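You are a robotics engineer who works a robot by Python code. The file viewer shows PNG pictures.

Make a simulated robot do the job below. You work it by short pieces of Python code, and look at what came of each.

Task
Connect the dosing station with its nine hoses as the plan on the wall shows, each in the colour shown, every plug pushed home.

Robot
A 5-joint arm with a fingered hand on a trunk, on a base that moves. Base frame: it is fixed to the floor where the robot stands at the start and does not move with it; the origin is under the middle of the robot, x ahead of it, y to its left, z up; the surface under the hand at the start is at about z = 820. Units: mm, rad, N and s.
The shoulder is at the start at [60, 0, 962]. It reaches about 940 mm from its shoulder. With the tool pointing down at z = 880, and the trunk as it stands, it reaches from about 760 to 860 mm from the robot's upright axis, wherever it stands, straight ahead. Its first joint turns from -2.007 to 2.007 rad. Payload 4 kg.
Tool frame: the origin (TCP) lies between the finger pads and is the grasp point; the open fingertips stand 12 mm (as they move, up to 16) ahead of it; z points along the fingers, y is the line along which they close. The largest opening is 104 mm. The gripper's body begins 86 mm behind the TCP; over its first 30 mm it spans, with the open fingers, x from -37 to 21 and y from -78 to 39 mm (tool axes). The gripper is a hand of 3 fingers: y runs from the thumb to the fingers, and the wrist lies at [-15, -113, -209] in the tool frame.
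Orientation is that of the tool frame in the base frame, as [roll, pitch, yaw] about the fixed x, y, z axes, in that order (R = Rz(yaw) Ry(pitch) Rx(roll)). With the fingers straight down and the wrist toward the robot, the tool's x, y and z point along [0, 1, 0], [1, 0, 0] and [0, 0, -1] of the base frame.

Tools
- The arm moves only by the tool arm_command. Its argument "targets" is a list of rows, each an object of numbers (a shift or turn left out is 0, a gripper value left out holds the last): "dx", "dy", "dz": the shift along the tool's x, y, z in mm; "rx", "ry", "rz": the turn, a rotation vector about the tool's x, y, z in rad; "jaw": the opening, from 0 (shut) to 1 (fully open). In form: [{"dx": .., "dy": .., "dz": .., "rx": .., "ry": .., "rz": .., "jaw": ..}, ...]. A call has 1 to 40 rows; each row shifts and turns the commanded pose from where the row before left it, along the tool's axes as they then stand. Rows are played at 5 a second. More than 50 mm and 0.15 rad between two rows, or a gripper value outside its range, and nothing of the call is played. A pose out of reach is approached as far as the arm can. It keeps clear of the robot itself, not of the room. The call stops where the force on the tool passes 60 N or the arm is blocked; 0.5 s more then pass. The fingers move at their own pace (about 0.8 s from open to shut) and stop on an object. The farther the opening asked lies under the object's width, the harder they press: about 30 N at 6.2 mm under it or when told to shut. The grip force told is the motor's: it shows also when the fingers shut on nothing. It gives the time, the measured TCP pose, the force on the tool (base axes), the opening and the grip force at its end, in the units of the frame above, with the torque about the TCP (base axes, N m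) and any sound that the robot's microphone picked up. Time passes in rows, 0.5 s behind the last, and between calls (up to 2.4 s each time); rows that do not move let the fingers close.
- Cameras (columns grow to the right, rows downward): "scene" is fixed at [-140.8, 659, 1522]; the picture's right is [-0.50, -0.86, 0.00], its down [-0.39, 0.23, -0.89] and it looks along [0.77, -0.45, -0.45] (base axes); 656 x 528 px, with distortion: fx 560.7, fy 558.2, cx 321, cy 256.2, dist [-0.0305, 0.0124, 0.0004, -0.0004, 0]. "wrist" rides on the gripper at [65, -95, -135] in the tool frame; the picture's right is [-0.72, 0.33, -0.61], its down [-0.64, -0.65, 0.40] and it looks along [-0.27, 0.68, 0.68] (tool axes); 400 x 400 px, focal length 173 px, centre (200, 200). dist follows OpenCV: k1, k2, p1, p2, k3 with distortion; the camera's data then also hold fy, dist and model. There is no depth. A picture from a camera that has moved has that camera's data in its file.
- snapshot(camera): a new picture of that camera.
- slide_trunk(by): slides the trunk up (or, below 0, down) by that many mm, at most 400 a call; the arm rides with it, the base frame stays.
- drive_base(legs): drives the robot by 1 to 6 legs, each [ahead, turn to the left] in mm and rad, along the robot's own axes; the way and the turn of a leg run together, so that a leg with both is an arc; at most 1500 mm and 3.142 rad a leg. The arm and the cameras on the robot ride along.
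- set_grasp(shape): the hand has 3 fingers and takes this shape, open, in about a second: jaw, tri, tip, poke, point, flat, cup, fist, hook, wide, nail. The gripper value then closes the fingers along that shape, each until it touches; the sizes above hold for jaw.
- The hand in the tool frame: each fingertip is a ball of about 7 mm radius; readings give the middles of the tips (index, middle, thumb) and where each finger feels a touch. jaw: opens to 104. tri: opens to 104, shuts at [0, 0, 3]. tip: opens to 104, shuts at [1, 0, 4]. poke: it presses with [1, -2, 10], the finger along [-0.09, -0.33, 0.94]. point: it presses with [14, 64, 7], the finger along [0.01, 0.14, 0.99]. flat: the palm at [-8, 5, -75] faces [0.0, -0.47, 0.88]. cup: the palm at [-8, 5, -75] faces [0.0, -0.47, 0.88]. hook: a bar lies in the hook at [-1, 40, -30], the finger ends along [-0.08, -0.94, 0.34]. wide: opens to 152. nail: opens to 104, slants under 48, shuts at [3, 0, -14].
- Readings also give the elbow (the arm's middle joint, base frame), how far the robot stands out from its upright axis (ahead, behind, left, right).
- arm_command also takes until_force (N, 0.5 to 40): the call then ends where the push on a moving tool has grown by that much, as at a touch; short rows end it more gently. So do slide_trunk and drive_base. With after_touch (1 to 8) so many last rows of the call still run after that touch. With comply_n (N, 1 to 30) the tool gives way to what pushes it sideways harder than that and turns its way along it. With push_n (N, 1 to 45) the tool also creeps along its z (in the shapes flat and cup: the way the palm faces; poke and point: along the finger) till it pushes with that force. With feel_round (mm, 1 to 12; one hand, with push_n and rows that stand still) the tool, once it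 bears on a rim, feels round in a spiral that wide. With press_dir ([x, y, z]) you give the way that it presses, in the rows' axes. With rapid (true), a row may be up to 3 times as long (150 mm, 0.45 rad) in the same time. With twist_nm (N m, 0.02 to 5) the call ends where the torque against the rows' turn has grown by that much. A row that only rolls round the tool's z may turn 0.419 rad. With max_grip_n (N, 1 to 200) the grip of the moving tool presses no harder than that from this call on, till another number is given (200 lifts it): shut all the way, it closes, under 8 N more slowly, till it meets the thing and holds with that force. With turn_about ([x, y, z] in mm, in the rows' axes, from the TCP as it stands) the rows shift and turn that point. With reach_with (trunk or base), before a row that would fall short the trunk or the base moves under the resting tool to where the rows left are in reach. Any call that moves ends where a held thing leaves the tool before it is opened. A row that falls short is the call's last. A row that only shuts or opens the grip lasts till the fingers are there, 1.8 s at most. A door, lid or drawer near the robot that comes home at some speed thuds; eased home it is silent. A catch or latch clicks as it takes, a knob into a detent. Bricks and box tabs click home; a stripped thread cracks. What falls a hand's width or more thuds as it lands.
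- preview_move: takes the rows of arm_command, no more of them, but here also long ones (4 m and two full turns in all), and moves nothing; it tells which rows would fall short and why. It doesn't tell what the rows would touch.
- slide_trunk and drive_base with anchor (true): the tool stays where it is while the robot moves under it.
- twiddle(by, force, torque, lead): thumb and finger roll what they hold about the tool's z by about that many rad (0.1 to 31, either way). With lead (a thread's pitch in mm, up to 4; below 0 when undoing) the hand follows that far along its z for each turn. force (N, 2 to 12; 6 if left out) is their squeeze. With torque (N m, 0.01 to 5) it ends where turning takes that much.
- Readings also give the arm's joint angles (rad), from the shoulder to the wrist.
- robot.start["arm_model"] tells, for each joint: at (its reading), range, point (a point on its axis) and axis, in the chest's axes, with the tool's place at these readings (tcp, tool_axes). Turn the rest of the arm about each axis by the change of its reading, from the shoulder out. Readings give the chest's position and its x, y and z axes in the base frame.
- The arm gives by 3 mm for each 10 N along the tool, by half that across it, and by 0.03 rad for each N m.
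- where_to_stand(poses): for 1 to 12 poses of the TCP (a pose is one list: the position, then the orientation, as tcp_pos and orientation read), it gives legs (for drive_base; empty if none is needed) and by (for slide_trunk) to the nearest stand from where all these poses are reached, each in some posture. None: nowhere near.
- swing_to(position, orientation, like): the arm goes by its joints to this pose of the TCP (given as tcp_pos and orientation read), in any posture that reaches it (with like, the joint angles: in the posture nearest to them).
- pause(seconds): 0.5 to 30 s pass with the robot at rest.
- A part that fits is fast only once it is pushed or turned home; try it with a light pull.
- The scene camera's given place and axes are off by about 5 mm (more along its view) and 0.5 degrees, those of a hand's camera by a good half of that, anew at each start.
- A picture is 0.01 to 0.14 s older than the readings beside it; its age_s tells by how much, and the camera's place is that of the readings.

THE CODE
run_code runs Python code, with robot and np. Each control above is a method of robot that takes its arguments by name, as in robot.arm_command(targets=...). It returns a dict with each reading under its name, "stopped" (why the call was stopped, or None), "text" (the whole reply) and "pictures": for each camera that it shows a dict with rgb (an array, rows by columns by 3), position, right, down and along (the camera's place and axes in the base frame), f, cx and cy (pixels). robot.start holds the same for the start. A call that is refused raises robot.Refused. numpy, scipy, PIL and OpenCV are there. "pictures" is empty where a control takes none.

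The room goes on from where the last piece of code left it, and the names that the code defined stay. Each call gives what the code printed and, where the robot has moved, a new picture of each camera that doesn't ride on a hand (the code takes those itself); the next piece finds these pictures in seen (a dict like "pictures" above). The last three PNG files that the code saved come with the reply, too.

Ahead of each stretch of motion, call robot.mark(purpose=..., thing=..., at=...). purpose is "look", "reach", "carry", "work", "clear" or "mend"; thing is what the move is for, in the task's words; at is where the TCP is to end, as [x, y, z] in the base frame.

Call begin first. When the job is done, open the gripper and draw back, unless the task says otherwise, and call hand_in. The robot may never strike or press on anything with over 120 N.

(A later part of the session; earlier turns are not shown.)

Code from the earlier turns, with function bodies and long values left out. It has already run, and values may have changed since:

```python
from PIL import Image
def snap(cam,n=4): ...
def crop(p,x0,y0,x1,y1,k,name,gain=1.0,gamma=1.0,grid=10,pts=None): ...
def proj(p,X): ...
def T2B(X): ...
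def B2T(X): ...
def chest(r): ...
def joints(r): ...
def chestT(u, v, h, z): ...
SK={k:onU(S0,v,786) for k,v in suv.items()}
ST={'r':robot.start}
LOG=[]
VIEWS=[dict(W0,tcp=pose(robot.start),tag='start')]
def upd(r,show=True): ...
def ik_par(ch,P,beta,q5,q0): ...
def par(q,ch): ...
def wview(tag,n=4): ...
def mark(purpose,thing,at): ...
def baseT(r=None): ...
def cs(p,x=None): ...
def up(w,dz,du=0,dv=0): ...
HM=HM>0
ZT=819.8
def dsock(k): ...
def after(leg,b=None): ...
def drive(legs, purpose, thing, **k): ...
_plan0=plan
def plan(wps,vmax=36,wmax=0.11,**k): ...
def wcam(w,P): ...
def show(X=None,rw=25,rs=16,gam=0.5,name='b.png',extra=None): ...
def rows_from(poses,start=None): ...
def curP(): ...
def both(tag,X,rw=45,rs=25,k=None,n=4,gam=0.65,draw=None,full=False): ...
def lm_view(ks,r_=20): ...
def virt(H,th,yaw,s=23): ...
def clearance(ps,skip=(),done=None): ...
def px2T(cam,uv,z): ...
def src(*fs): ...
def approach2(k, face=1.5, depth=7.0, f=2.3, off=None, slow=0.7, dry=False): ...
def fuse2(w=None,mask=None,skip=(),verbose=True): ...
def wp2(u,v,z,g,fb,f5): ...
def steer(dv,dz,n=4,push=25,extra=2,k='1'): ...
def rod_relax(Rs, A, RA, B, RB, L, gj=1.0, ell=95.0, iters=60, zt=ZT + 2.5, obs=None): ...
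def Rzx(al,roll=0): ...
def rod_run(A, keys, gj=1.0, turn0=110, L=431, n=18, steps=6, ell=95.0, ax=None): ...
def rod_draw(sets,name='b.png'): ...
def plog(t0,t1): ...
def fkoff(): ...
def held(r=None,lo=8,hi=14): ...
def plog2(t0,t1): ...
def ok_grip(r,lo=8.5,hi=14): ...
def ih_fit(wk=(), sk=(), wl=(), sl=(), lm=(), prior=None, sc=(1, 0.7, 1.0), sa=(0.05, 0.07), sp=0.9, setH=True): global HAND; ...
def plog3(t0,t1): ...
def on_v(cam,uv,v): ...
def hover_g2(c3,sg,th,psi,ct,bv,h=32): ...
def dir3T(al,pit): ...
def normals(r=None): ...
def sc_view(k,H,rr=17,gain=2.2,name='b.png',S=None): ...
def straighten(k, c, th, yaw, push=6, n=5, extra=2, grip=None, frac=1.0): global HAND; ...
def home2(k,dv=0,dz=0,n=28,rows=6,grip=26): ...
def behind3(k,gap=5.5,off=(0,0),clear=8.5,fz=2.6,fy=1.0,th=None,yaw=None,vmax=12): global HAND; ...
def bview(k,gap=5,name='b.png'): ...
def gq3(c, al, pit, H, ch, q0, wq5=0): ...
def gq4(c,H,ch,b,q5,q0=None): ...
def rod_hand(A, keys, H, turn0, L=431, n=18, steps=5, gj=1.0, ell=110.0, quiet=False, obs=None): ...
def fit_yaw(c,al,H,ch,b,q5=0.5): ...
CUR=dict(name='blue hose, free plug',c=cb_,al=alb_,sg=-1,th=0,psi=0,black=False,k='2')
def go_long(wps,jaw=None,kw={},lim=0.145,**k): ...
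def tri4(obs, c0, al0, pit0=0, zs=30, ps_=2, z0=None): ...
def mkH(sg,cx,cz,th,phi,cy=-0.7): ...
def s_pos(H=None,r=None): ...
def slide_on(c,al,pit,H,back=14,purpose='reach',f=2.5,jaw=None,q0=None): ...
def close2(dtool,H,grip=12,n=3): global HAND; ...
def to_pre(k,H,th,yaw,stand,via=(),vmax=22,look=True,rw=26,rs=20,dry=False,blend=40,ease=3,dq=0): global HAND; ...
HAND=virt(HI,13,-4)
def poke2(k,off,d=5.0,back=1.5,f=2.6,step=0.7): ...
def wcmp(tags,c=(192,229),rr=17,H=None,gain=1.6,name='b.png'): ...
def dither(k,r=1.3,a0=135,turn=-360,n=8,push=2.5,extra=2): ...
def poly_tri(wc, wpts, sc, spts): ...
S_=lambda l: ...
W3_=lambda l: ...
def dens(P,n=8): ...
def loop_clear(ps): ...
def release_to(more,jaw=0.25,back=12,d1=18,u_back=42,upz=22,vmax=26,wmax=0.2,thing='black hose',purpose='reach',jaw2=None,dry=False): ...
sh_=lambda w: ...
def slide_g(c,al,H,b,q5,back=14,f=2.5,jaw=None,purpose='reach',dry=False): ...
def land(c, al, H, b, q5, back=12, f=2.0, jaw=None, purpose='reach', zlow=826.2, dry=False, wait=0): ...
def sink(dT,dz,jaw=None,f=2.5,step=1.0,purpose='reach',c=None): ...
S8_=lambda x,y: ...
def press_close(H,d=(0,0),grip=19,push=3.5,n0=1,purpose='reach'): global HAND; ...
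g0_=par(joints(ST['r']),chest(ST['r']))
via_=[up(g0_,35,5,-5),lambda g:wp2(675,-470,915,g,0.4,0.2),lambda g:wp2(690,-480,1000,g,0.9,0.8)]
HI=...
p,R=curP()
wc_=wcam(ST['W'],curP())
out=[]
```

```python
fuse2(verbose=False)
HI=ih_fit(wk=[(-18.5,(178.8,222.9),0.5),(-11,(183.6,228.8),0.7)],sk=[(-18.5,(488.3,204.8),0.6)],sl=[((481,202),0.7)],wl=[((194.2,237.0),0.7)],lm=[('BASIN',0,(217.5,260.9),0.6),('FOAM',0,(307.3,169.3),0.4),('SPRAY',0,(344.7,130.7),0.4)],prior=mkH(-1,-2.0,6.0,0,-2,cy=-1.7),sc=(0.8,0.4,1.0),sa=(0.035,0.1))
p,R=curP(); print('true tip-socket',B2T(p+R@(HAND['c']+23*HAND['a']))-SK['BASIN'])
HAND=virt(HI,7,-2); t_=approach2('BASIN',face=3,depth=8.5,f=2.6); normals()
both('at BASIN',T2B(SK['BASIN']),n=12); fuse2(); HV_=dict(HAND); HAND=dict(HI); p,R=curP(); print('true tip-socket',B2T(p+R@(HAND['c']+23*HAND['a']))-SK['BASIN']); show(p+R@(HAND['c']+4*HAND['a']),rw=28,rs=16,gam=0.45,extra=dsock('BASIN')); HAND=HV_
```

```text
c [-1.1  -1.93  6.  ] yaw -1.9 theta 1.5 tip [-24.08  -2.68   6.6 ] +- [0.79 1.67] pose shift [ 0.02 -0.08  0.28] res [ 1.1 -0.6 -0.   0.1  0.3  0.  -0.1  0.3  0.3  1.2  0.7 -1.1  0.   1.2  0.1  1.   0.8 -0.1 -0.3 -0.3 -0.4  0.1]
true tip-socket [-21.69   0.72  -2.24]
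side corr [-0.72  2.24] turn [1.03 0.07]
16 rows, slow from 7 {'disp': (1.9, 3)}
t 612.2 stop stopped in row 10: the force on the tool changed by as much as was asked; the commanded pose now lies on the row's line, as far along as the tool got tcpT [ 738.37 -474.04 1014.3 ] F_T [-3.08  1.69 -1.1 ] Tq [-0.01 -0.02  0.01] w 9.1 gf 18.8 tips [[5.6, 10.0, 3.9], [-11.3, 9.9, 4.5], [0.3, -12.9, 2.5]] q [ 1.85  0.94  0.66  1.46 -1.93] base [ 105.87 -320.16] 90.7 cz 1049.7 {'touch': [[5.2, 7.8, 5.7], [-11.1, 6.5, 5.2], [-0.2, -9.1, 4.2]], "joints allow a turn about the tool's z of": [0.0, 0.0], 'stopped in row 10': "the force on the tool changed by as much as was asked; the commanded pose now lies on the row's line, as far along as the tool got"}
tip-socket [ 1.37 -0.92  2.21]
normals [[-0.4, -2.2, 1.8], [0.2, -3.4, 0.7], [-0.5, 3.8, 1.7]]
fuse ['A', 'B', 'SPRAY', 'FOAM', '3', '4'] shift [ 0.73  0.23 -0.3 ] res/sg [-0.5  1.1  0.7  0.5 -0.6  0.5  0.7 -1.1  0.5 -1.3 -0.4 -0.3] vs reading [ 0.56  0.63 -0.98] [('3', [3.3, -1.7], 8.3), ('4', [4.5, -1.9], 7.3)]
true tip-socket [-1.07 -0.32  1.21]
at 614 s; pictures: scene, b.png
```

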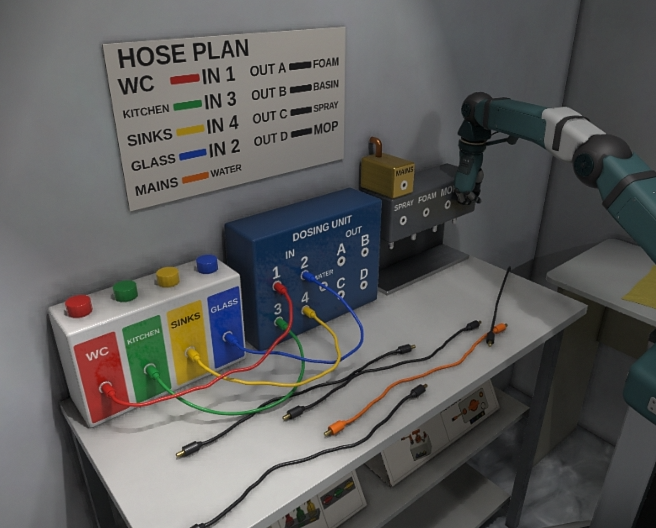

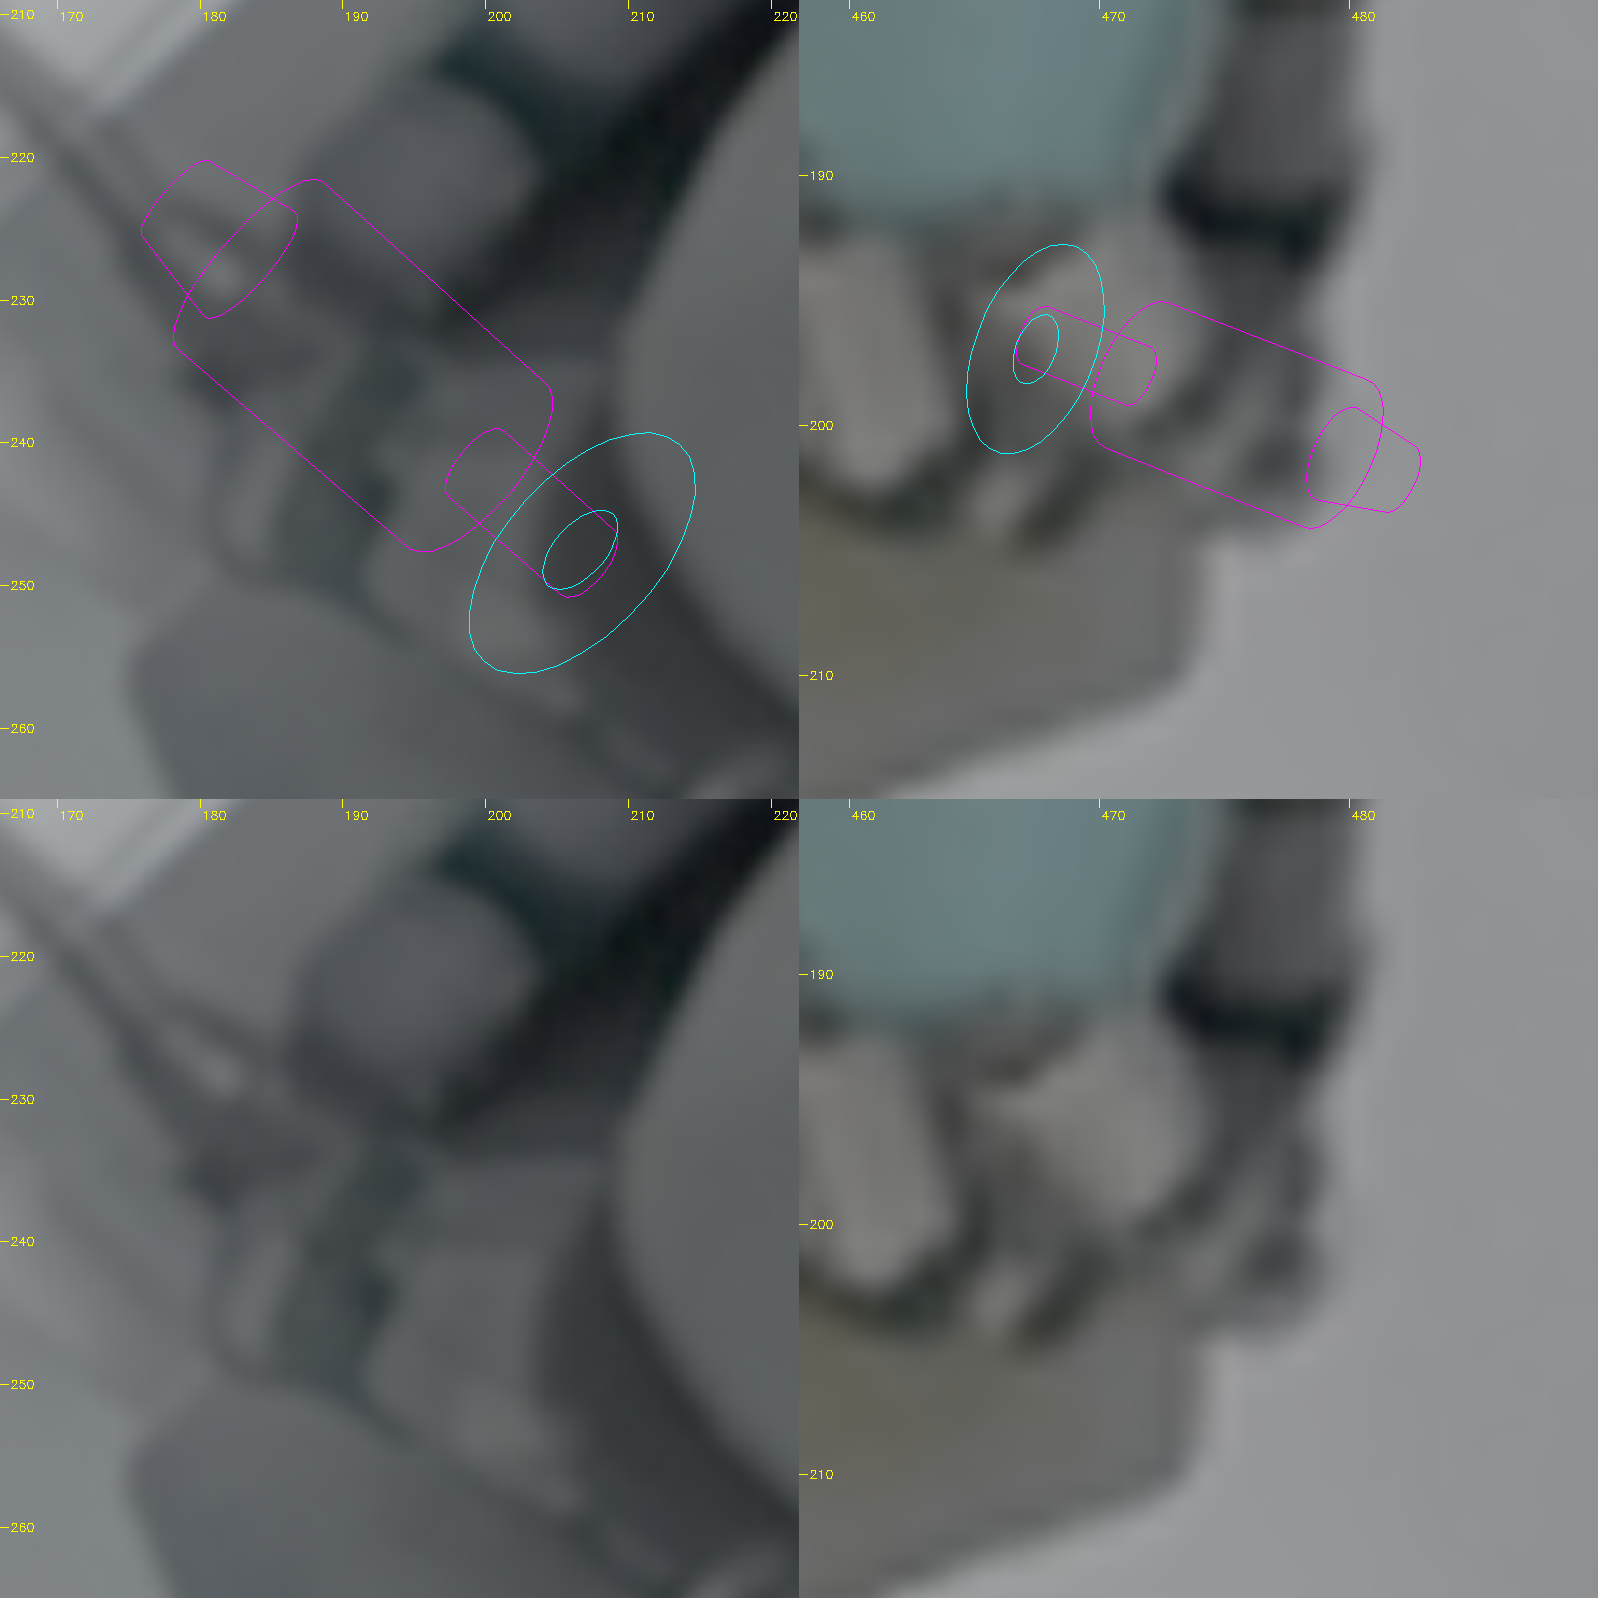

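```python
s=snap('scene',8); w=wview('fell2',8); ST['S']=s; ST['W']=w
crop(s,420,160,620,400,6,'a.png',gamma=0.6,grid=20); crop(w,0,0,400,400,3,'b.png',gamma=0.6,grid=50)
print({k:v for k,v in w.items() if k not in('rgb',) and not isinstance(v,dict)}.keys())
```

```text
dict_keys(['position', 'right', 'down', 'along', 'f', 'cx', 'cy', 'age_s', 'noise', 'tcp', 'tag'])
at 615 s; pictures: a.png, b.png
```

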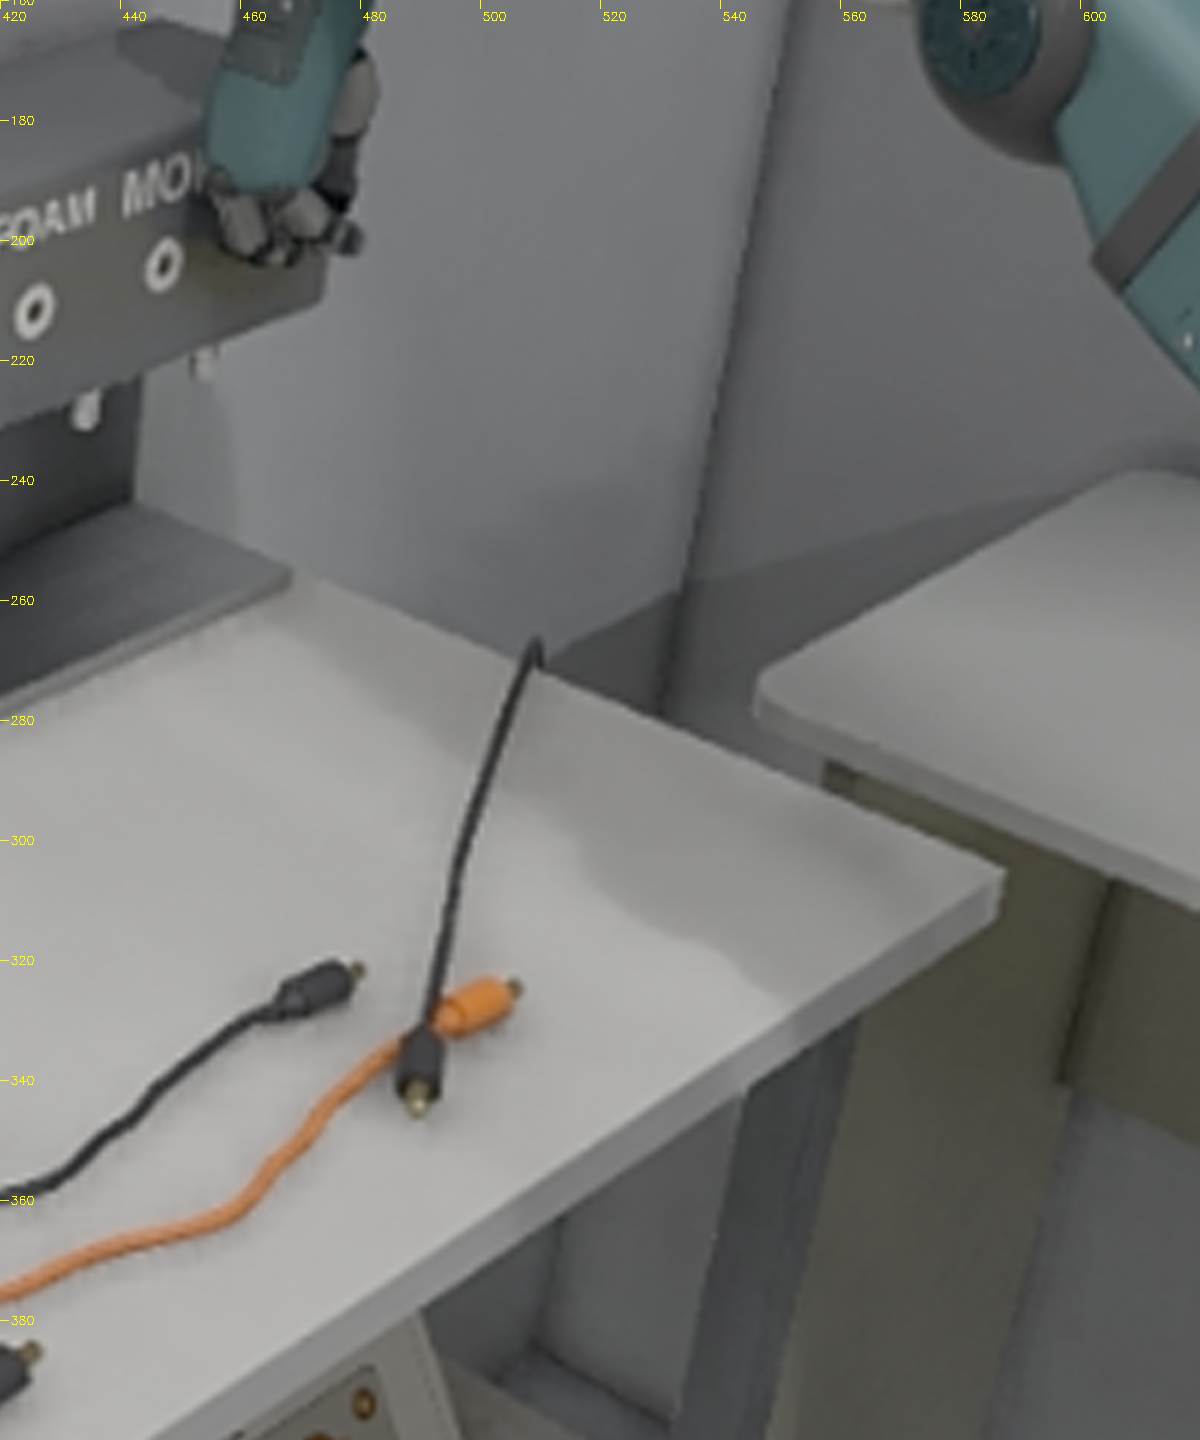

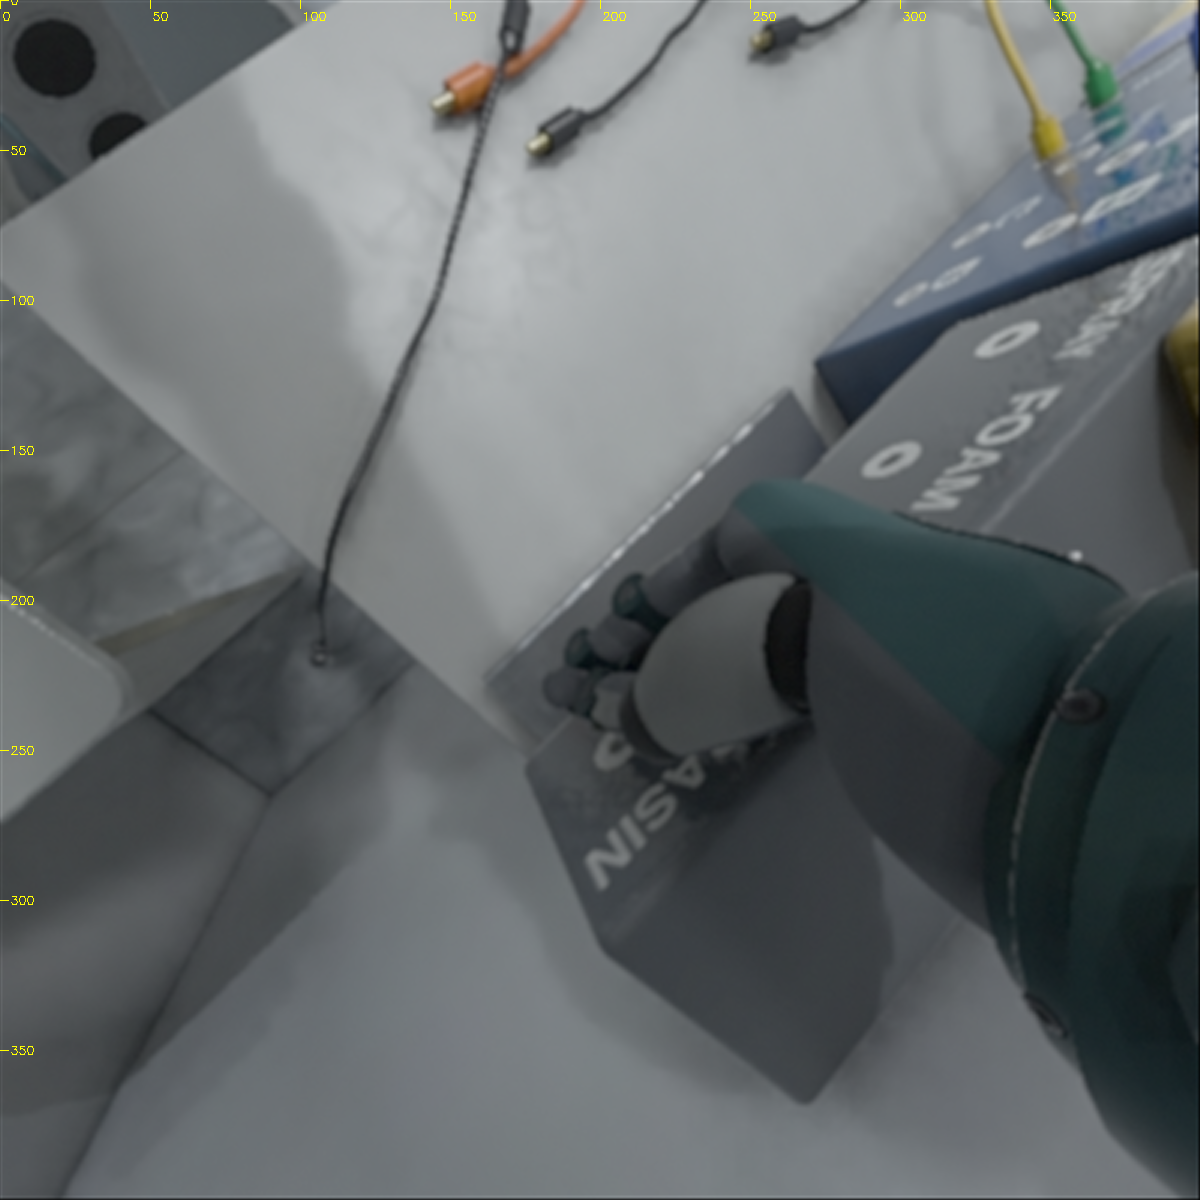

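```python
vs=[v for v in VIEWS if v.get('read') and 77<v['read']['t']<112]
print([(v['tag'],v['read']['t'],v['read']['shape'],'scene' in v) for v in vs])
ims=[]
for v in vs:
    if v['read']['shape']=='nail':
        ims.append(crop(v,130,160,290,320,5,None,gamma=0.6,grid=20)[:799,:799])
        if 'scene' in v:
            cam=cs(v['scene']); c=proj(cam,v['tcp'][0])[0].round(); ims.append(crop(cam,c[0]-50,c[1]-65,c[0]+50,c[1]+35,8,None,gamma=0.6,grid=20)[:799,:799])
if ims: Image.fromarray(np.hstack(ims[:2])).save('a.png')
print(robot.start['text'][:3000])
```

```text
[('tip open', 77.8, 'tip', False), ('pre green hose, left plug', 79.3, 'tip', False), ('at gL', 82.1, 'tip', False), ('grip gL', 84.4, 'tip', False), ('slip gL', 85.6, 'tip', False), ('swept', 92.5, 'nail', False), ('nail', 94.8, 'nail', False), ('pre gL2', 97.2, 'tip', False), ('grip gL2', 100.7, 'tip', False), ('lift', 102.6, 'tip', False), ('pre KITCHEN', 107.5, 'tip', False), ('chk', 107.5, 'tip', False)]
t: 0.0
tcp_pos: [683.6, 2.4, 1203.5]
orientation: [-3.141, 0.01, 1.565]
force: [-0.3, -0.1, -0.5]
wrist_torque: [0.03, 0.03, 0.03]
width: 103.6
gripper_force: 0.1
shape: jaw
fingertips: [[7.3, 58.1, 3.6], [-11.4, 58.8, 4.1], [0.1, -58.8, 2.4]]
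joint angles: [0.019, 0.508, 0.0, 0.665, 0.0, 1.323, -0.016]
elbow: [259.4, -1.8, 1242.1]
trunk travel left (down, up): [-475.0, 515.0]
robot x, y, heading: [0.2, 3.6, -0.001]
stands out: [760.0, 286.0, 326.0, 326.0]
chest position: [0.3, -1.1, 962.3]
chest axes: [[1.0, 0.0, 0.0], [0.0, 1.0, -0.0001], [0.0, 0.0001, 1.0]]
at 615 s; pictures: a.png
```

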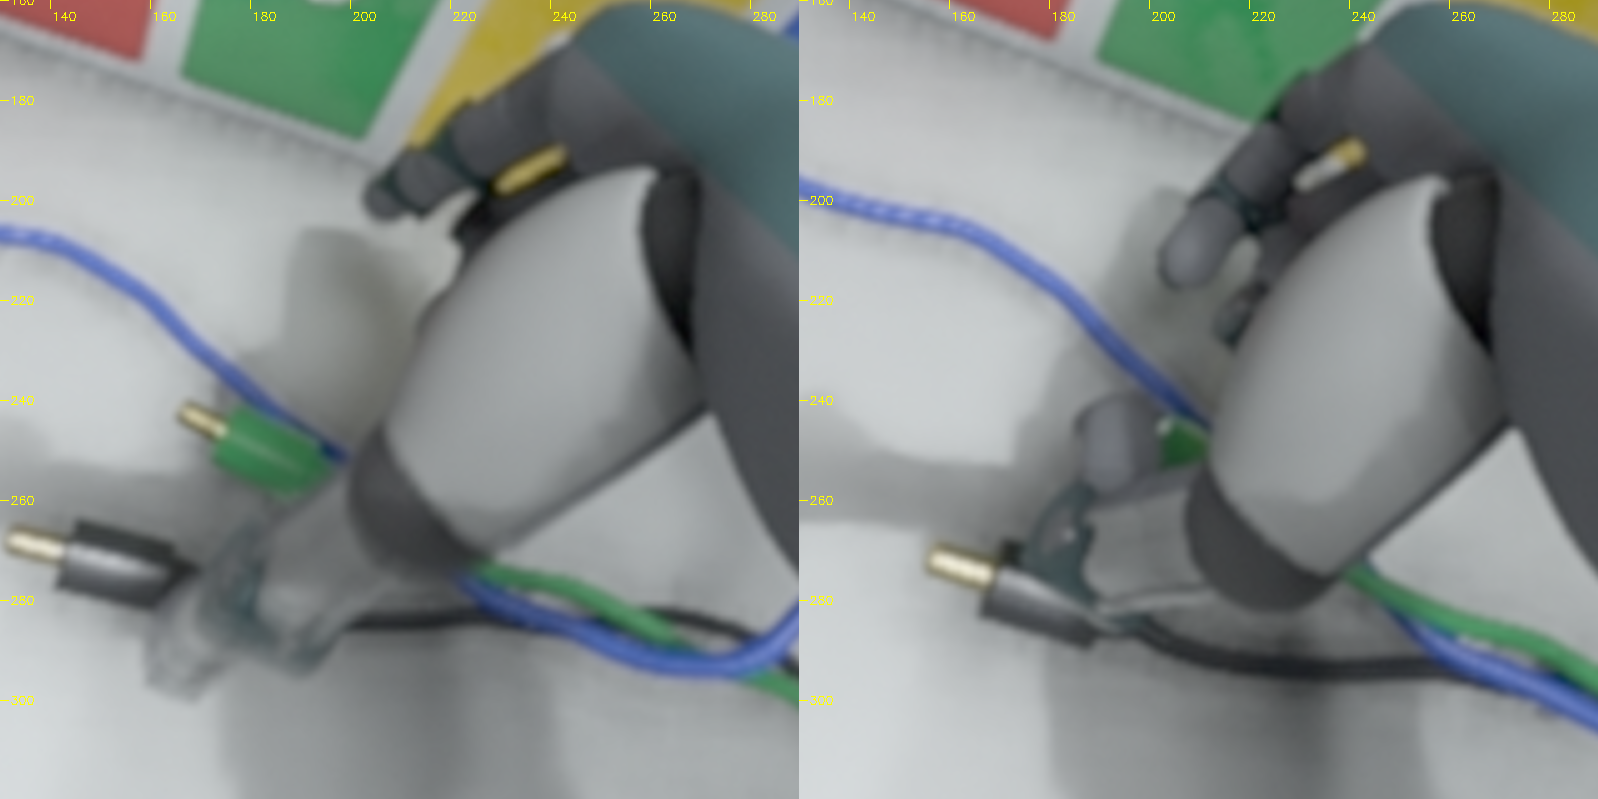

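```python
ims=[crop(v,140,180,260,300,5,None,gamma=0.6,grid=20)[:599,:599] for v in vs if v['tag'] in('grip gL2','lift','pre KITCHEN')]
Image.fromarray(np.hstack(ims)).save('a.png')
# fingertip shape from all logged touches in jaw
for i,nm in enumerate(('index','middle','thumb')):
    D_=np.array([np.array(l['touch'][i])-np.array(l['fingertips'][i]) for l in LOG if l.get('shape')=='jaw' and l.get('touch') and l['touch'][i] is not None])
    far=D_[(D_[:,2]>4)&(np.linalg.norm(D_,axis=1)<14)]; print(nm,len(D_),far.round(1).tolist())
```

```text
index 135 [[4.0, 1.4, 7.9], [3.4, 0.7, 7.7], [1.6, -1.8, 5.0], [4.4, 1.0, 7.8], [3.3, 0.7, 8.1], [2.9, 1.0, 7.8]]
middle 125 [[3.0, -2.9, 4.3], [0.0, -3.9, 5.3], [3.3, -2.2, 8.6], [3.4, -0.5, 8.3], [3.9, -0.4, 7.3]]
thumb 138 [[3.7, -3.9, 9.0], [3.2, -2.3, 8.0], [3.6, -4.6, 9.8], [-5.8, -0.6, 8.1], [4.9, -5.0, 8.8], [3.6, -4.2, 8.7], [3.4, -3.0, 9.5], [2.4, 2.6, 5.0]]
at 615 s; pictures: a.png
```

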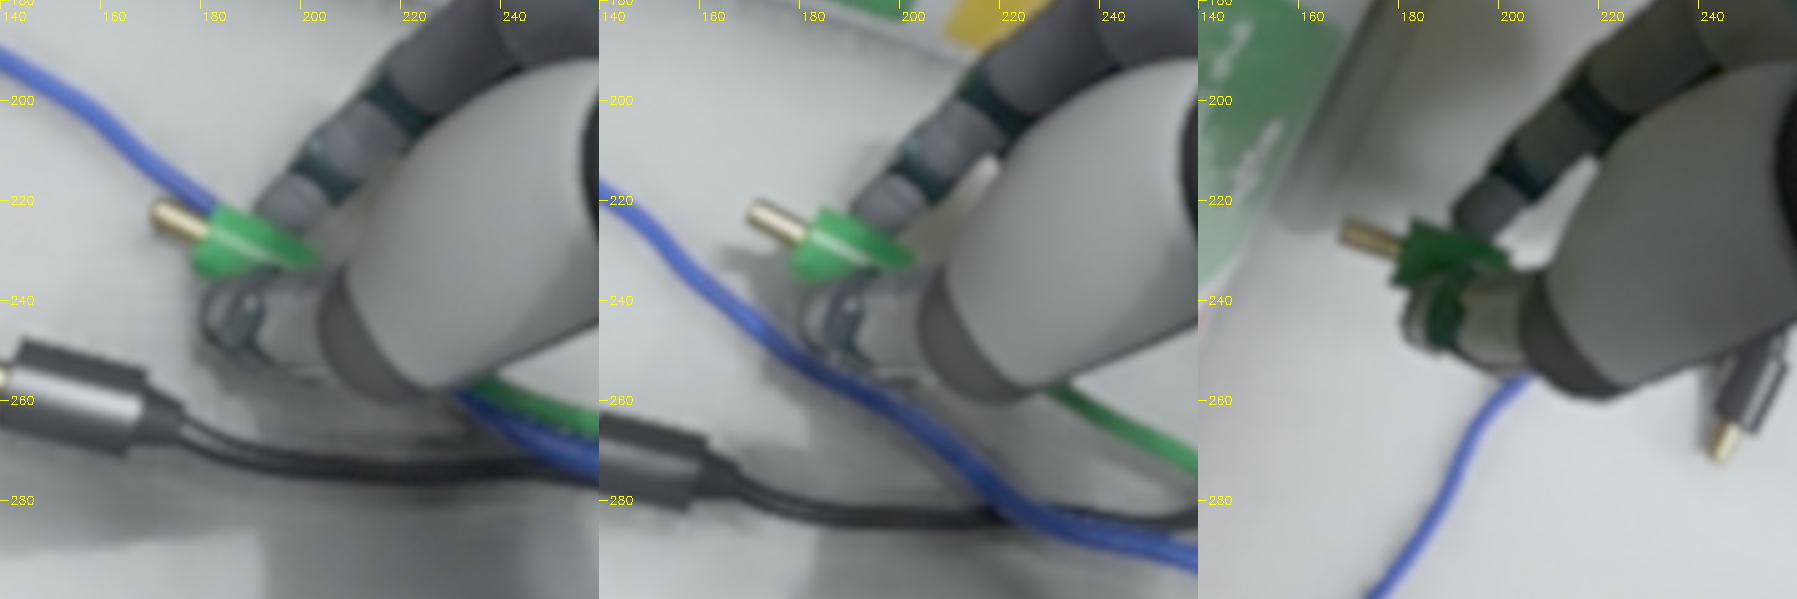

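```python
s=snap('scene',16); w=wview('fell2',16); ST['S']=s; ST['W']=w; fuse2(); wc_=wcam(w,curP()); sc_=cs(s)
a=crop(w,85,130,155,235,8,None,gamma=0.6,grid=10); b=crop(s,485,255,525,315,14,None,gamma=0.6,grid=10); h=min(a.shape[0],b.shape[0]); Image.fromarray(np.hstack([a[:h],b[:h]])).save('a.png')
print(px2T(wc_,[(0,94),(60,148),(110,193),(160,238)],ZT).round(1).tolist(), px2T(sc_,[(480,260),(530,279),(585,304)],ZT).round(1).tolist())
def ridge(img,pts,half=5):
    g=img['rgb'].astype(float).mean(2); out=[]
    for x,y in pts:
        xs=np.arange(int(x)-half,int(x)+half+1); v=g[int(y),xs]; bg=np.linspace(v[0],v[-1],len(v)); d=np.clip(bg-v,0,None)**2; out.append(((xs*d).sum()/d.sum(),int(y)))
    return out
wp_=ridge(w,[(162,40),(152,70),(144,100),(131,130),(123,150),(116,165),(112,178),(110,186)]); sp_=ridge(s,[(492,325),(494,315),(496,305),(499,295),(501,287),(504,279),(506,273),(508,269)],4)
print(np.round(wp_,1).tolist(),np.round(sp_,1).tolist()); print(poly_tri(wc_,wp_,sc_,sp_))
```

```text
fuse ['B', 'SPRAY', 'FOAM', '3', '4'] shift [ 1.01 -0.22 -0.34] res/sg [ 0.3  1.3 -0.8  1.   0.7 -0.8  0.5 -0.9 -0.7 -0.6] vs reading [ 0.79  0.26 -1.02] [('3', [4.6, -2.3], 8.7), ('4', [2.3, -0.5], 8.3)]
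[[445.7, -536.2, 819.8], [545.8, -536.5, 819.8], [650.8, -536.8, 819.8], [784.1, -537.2, 819.8]] [[738.7, -532.6, 819.8], [589.9, -542.2, 819.8], [436.3, -533.6, 819.8]]
[[161.1, 40.0], [153.4, 70.0], [144.8, 100.0], [131.8, 130.0], [123.2, 150.0], [116.3, 165.0], [111.6, 178.0], [109.5, 186.0]] [[492.3, 325.0], [494.5, 315.0], [496.2, 305.0], [499.1, 295.0], [501.7, 287.0], [504.5, 279.0], [506.7, 273.0], [508.8, 269.0]]
[[525, -291, 850, 0], [547, -328, 835, 0], [572, -373, 828, 0], [598, -429, 842, 0], [614, -464, 848, 0], [625, -490, 850, 0], [635, -512, 841, 1], [642, -526, 833, 1]]
at 615 s; pictures: a.png
```

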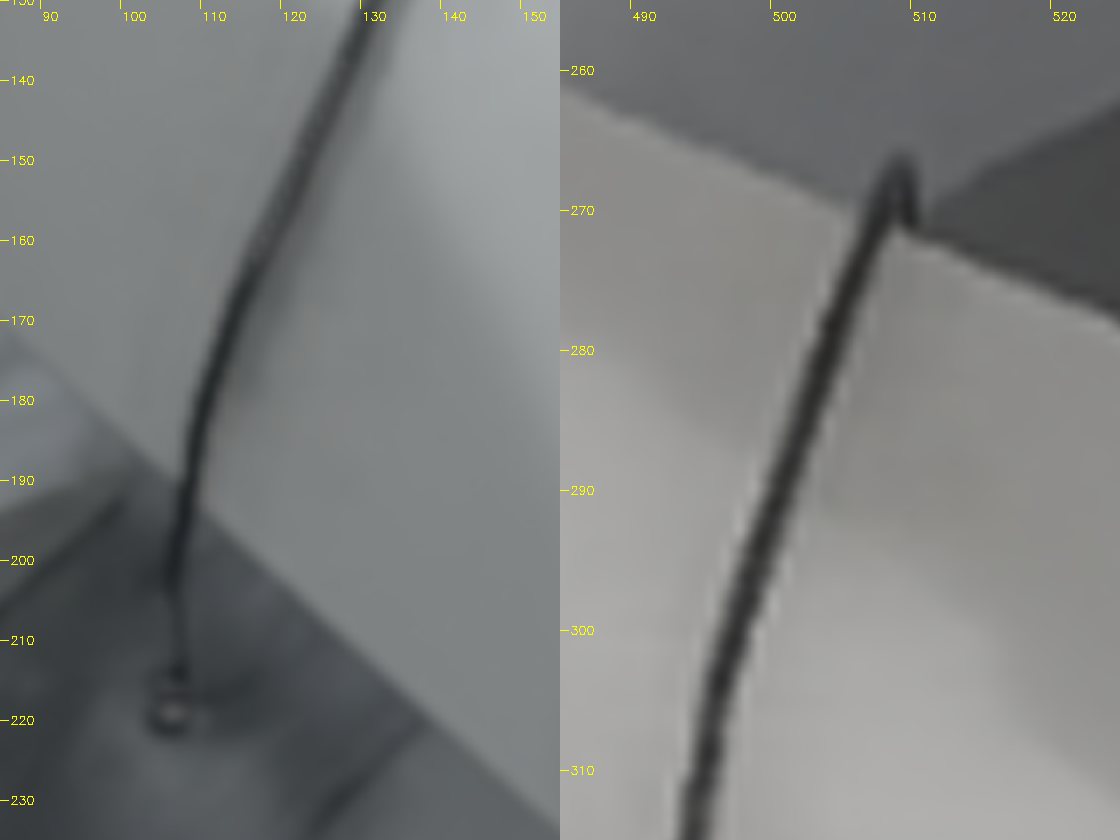

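```python
CUR.update(name='black hose hanging over the edge',sg=-1)
b_=baseT(); ch1_=chestT(*after([-52,0],b_)[:3],b_[3]); ch_=chest(ST['r'])
ch_h=np.array([624,-490,831.]); Hh_=mkH(-1,-1.5,2.5,3,0)
q,e,a,p,ro=fit_yaw(ch_h,-98,Hh_,ch1_,2.5,q5=-0.2); print(q.round(2),p,ro)
g1_=up(par(q,ch1_),48); q1_,e=ik_par(ch1_,g1_[:3],g1_[3],g1_[4],q); gh_=par(q1_,ch_); print(B2T(gh_[:3]),q1_.round(2))
g0_=par(joints(ST['r']),ch_); wp_=[up(g0_,4,-45),wp2(645,-450,960,gh_,0.5,0.55),gh_]
qs,ps=_plan0(wp_,vmax=24,wmax=0.13,blend=35,ease=3); rows=rows_from(ps); rows[3]['jaw']=0.38; print(len(rows),clearance(ps),robot.preview_move(targets=rows)['text'][:80])
mark('mend',CUR['name'],gh_[:3]); r=upd(robot.arm_command(targets=rows))
r=drive([[-52,0]],'mend',CUR['name'])
both('hover',T2B(ch_h),n=8,rw=60,rs=35); fuse2(mask=HM)
```

```text
[ 1.92  0.56  2.   -0.05 -0.24] 5.230169623214968 1.0392175654468192
[ 624.19 -436.3   881.25] [ 1.92  0.45  1.99  0.06 -0.24]
18 {'disp': (13.4, 7)} every row is in reach
fingertips at the last pose, as now bent (base frame): [[6
t 619.0 stop None tcpT [ 625.72 -437.58  881.3 ] F_T [ 0.08 -0.11  0.5 ] Tq [0.   0.02 0.  ] w 37.9 gf 0.0 tips [[6.0, 27.2, 4.2], [-10.8, 26.5, 4.2], [-0.2, -27.9, 3.7]] q [ 1.92  0.45  1.99  0.07 -0.24] base [ 105.87 -320.16] 90.7 cz 1049.7 {"joints allow a turn about the tool's z of": [0.0, 0.0]}
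t 620.1 stop None tcpT [ 626.25 -490.38  881.8 ] F_T [-0.33  0.46  0.1 ] Tq [ 0.02  0.01 -0.01] w 37.9 gf 0.0 tips [[6.0, 27.2, 4.2], [-10.8, 26.5, 4.2], [-0.2, -27.9, 3.7]] q [ 1.92  0.45  1.99  0.07 -0.24] base [ 105.02 -373.36] 90.8 cz 1049.0 {}
planned [ 104.31 -374.32   90.88 1049.7 ] got [ 105.55 -376.48   90.85 1049.  ]
fuse ['BASIN'] shift [0.26 0.76 0.34] res/sg [-0.1 -0.3] vs reading [-0.6   0.3  -0.19] []
at 620 s; pictures: scene, b.png
```

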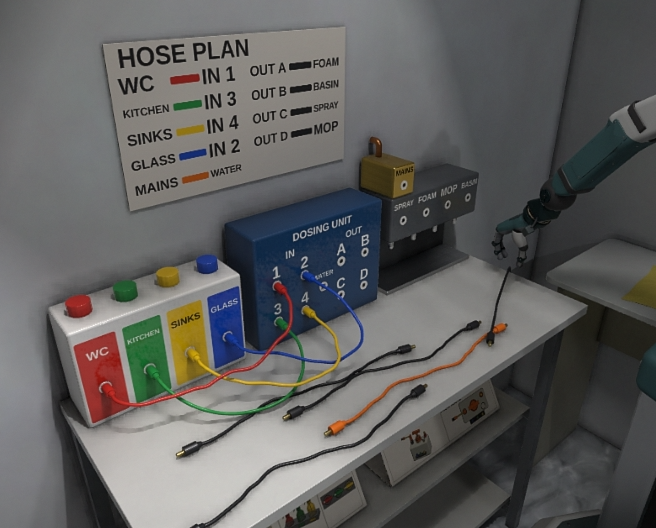

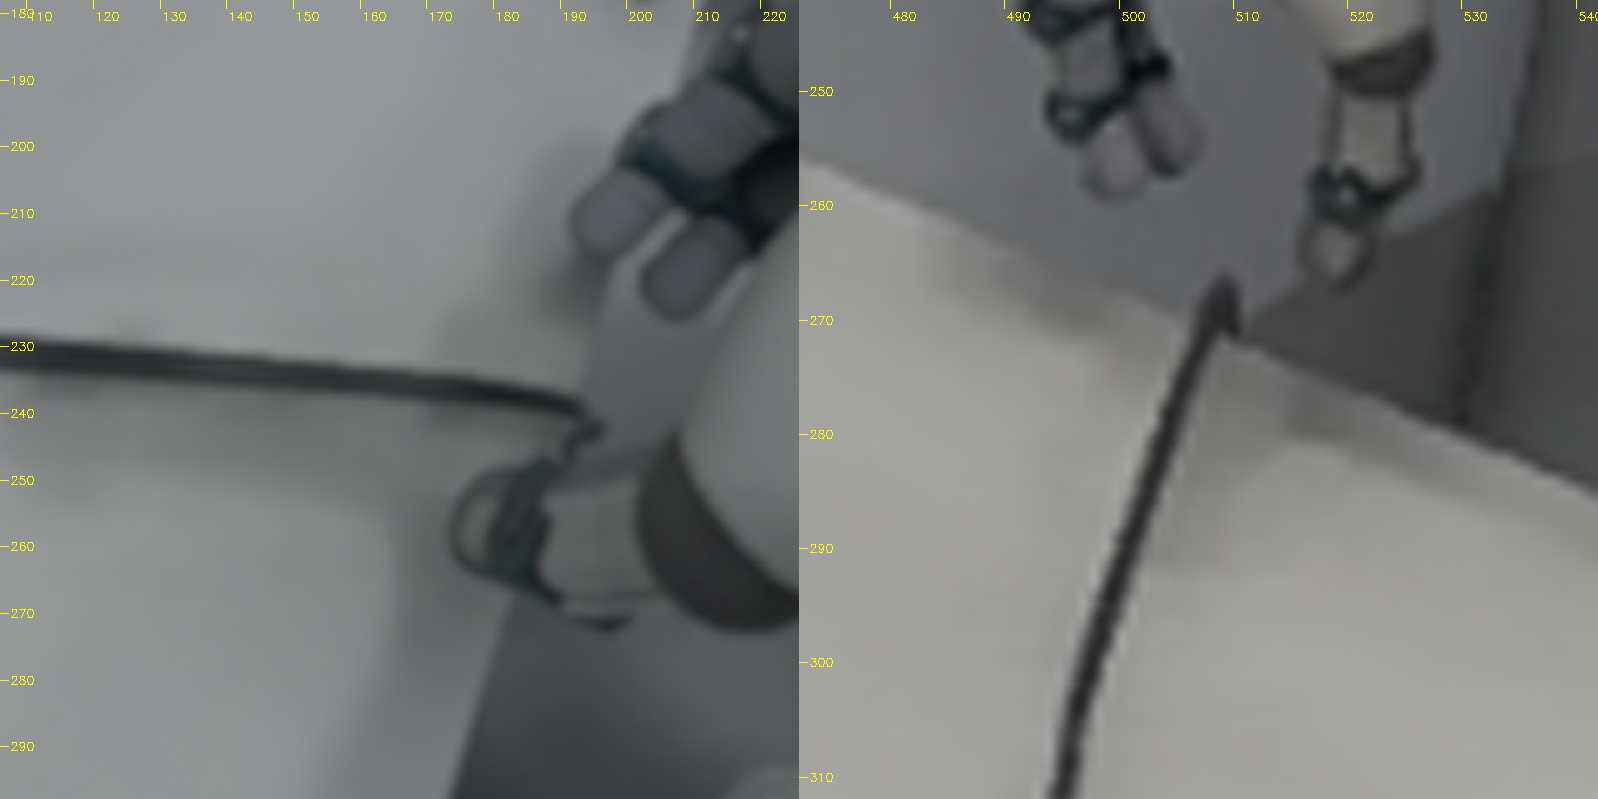

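```python
wc2_=wcam(ST['W'],curP())
print(poly_tri(wc2_,[(110,231.3),(130,232.7),(150,234.3),(165,235.7),(175,236.5),(185,238)],wc_,wp_ if False else [[161.1,40.0],[153.4,70.0],[144.8,100.0],[131.8,130.0],[123.2,150.0],[116.3,165.0],[111.6,178.0],[109.5,186.0],[107.5,200]]))
```

```text
[[596, -427, 839, 0], [604, -444, 841, 0], [613, -463, 843, 0], [620, -479, 846, 0], [624, -490, 849, 0], [632, -506, 846, 0]]
at 620 s; pictures: none, as the robot has not moved
```

```python
ch_=chest(ST['r']); q,e,a,p,ro=fit_yaw(np.array([623,-488,847.])-fkoff(),-95,mkH(-1,-1.5,1.5,3,0),ch_,2.5,q5=-0.2); g_=par(q,ch_)
qs,ps=plan([g_],vmax=11,ease=2); rows=rows_from(ps); rows[0]['jaw']=0.3; rows+=[dict(jaw=0.0),{},{}]
mark('mend',CUR['name'],g_[:3]); r=upd(robot.arm_command(targets=rows,max_grip_n=16)); normals()
both('closed',g_[:3],n=8,rw=40,rs=25)
```

```text
t 623.4 stop None tcpT [ 624.53 -487.79  847.4 ] F_T [-0.4   0.67 -0.2 ] Tq [ 0.03 -0.01  0.05] w 0.0 gf 0.5 tips [[6.0, 6.6, 4.4], [-11.2, 4.0, 6.0], [0.6, -11.0, 4.6]] q [ 1.91  0.52  2.   -0.02 -0.29] base [ 105.03 -373.26] 90.8 cz 1049.0 {'mean force': [-0.11, 0.04, 0.04], "joints allow a turn about the tool's z of": [0.0, 0.0]}
normals [None, None, None]
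at 625 s; pictures: scene, b.png
```

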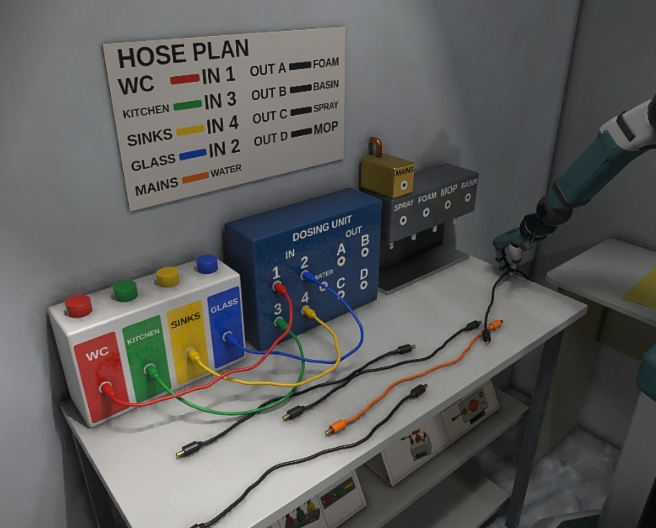

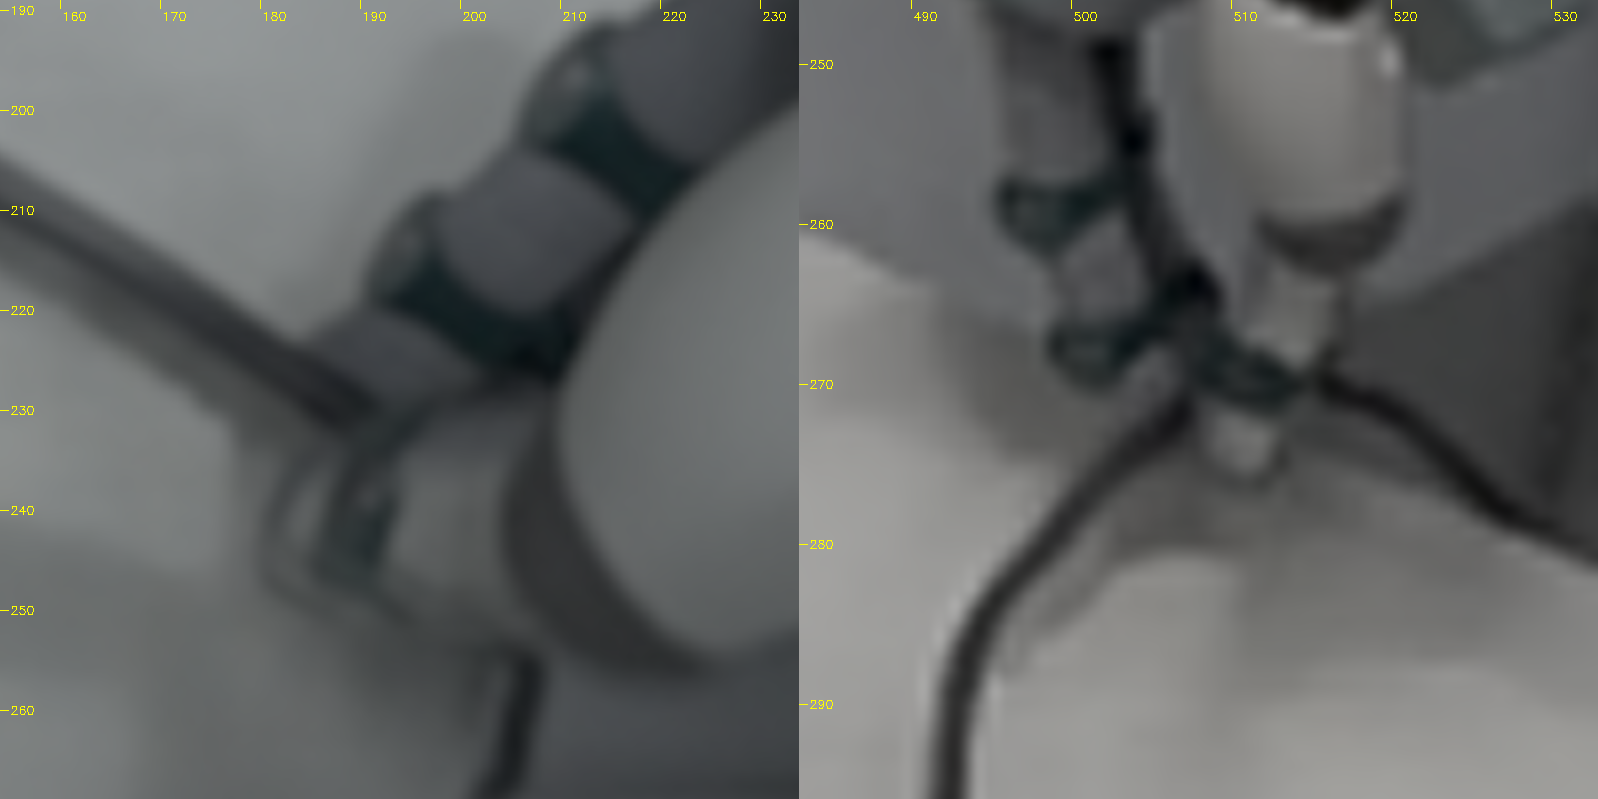

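```python
g0_=par(joints(ST['r']),chest(ST['r']))
wp_=[np.r_[T2B([650,-440,880]),g0_[3]+0.05,g0_[4]],np.r_[T2B([690,-360,895]),g0_[3]+0.1,g0_[4]+0.1],np.r_[T2B([700,-312,868]),g0_[3]+0.1,g0_[4]+0.15]]
qs,ps=plan(wp_,vmax=15,blend=35,ease=3); print(clearance(ps),len(ps))
mark('mend',CUR['name'],wp_[-1][:3]); r=upd(robot.arm_command(targets=rows_from(ps),max_grip_n=16)); normals()
both('drag',T2B([660,-420,830]),n=6,rw=150,rs=70)
```

```text
{'disp': (20.0, 14)} 17
t 628.5 stop None tcpT [ 699.19 -310.72  867.8 ] F_T [ 0.51  0.02 -0.7 ] Tq [ 0.02 -0.01 -0.02] w 0.0 gf 15.5 tips [[7.0, 3.3, 3.9], [-12.2, 0.5, 4.1], [-0.5, -7.7, 3.0]] q [ 1.59  0.61  1.73  0.27 -0.14] base [ 105.03 -373.26] 90.8 cz 1049.0 {"joints allow a turn about the tool's z of": [0.0, 0.0]}
normals [None, None, None]
at 629 s; pictures: scene, b.png
```

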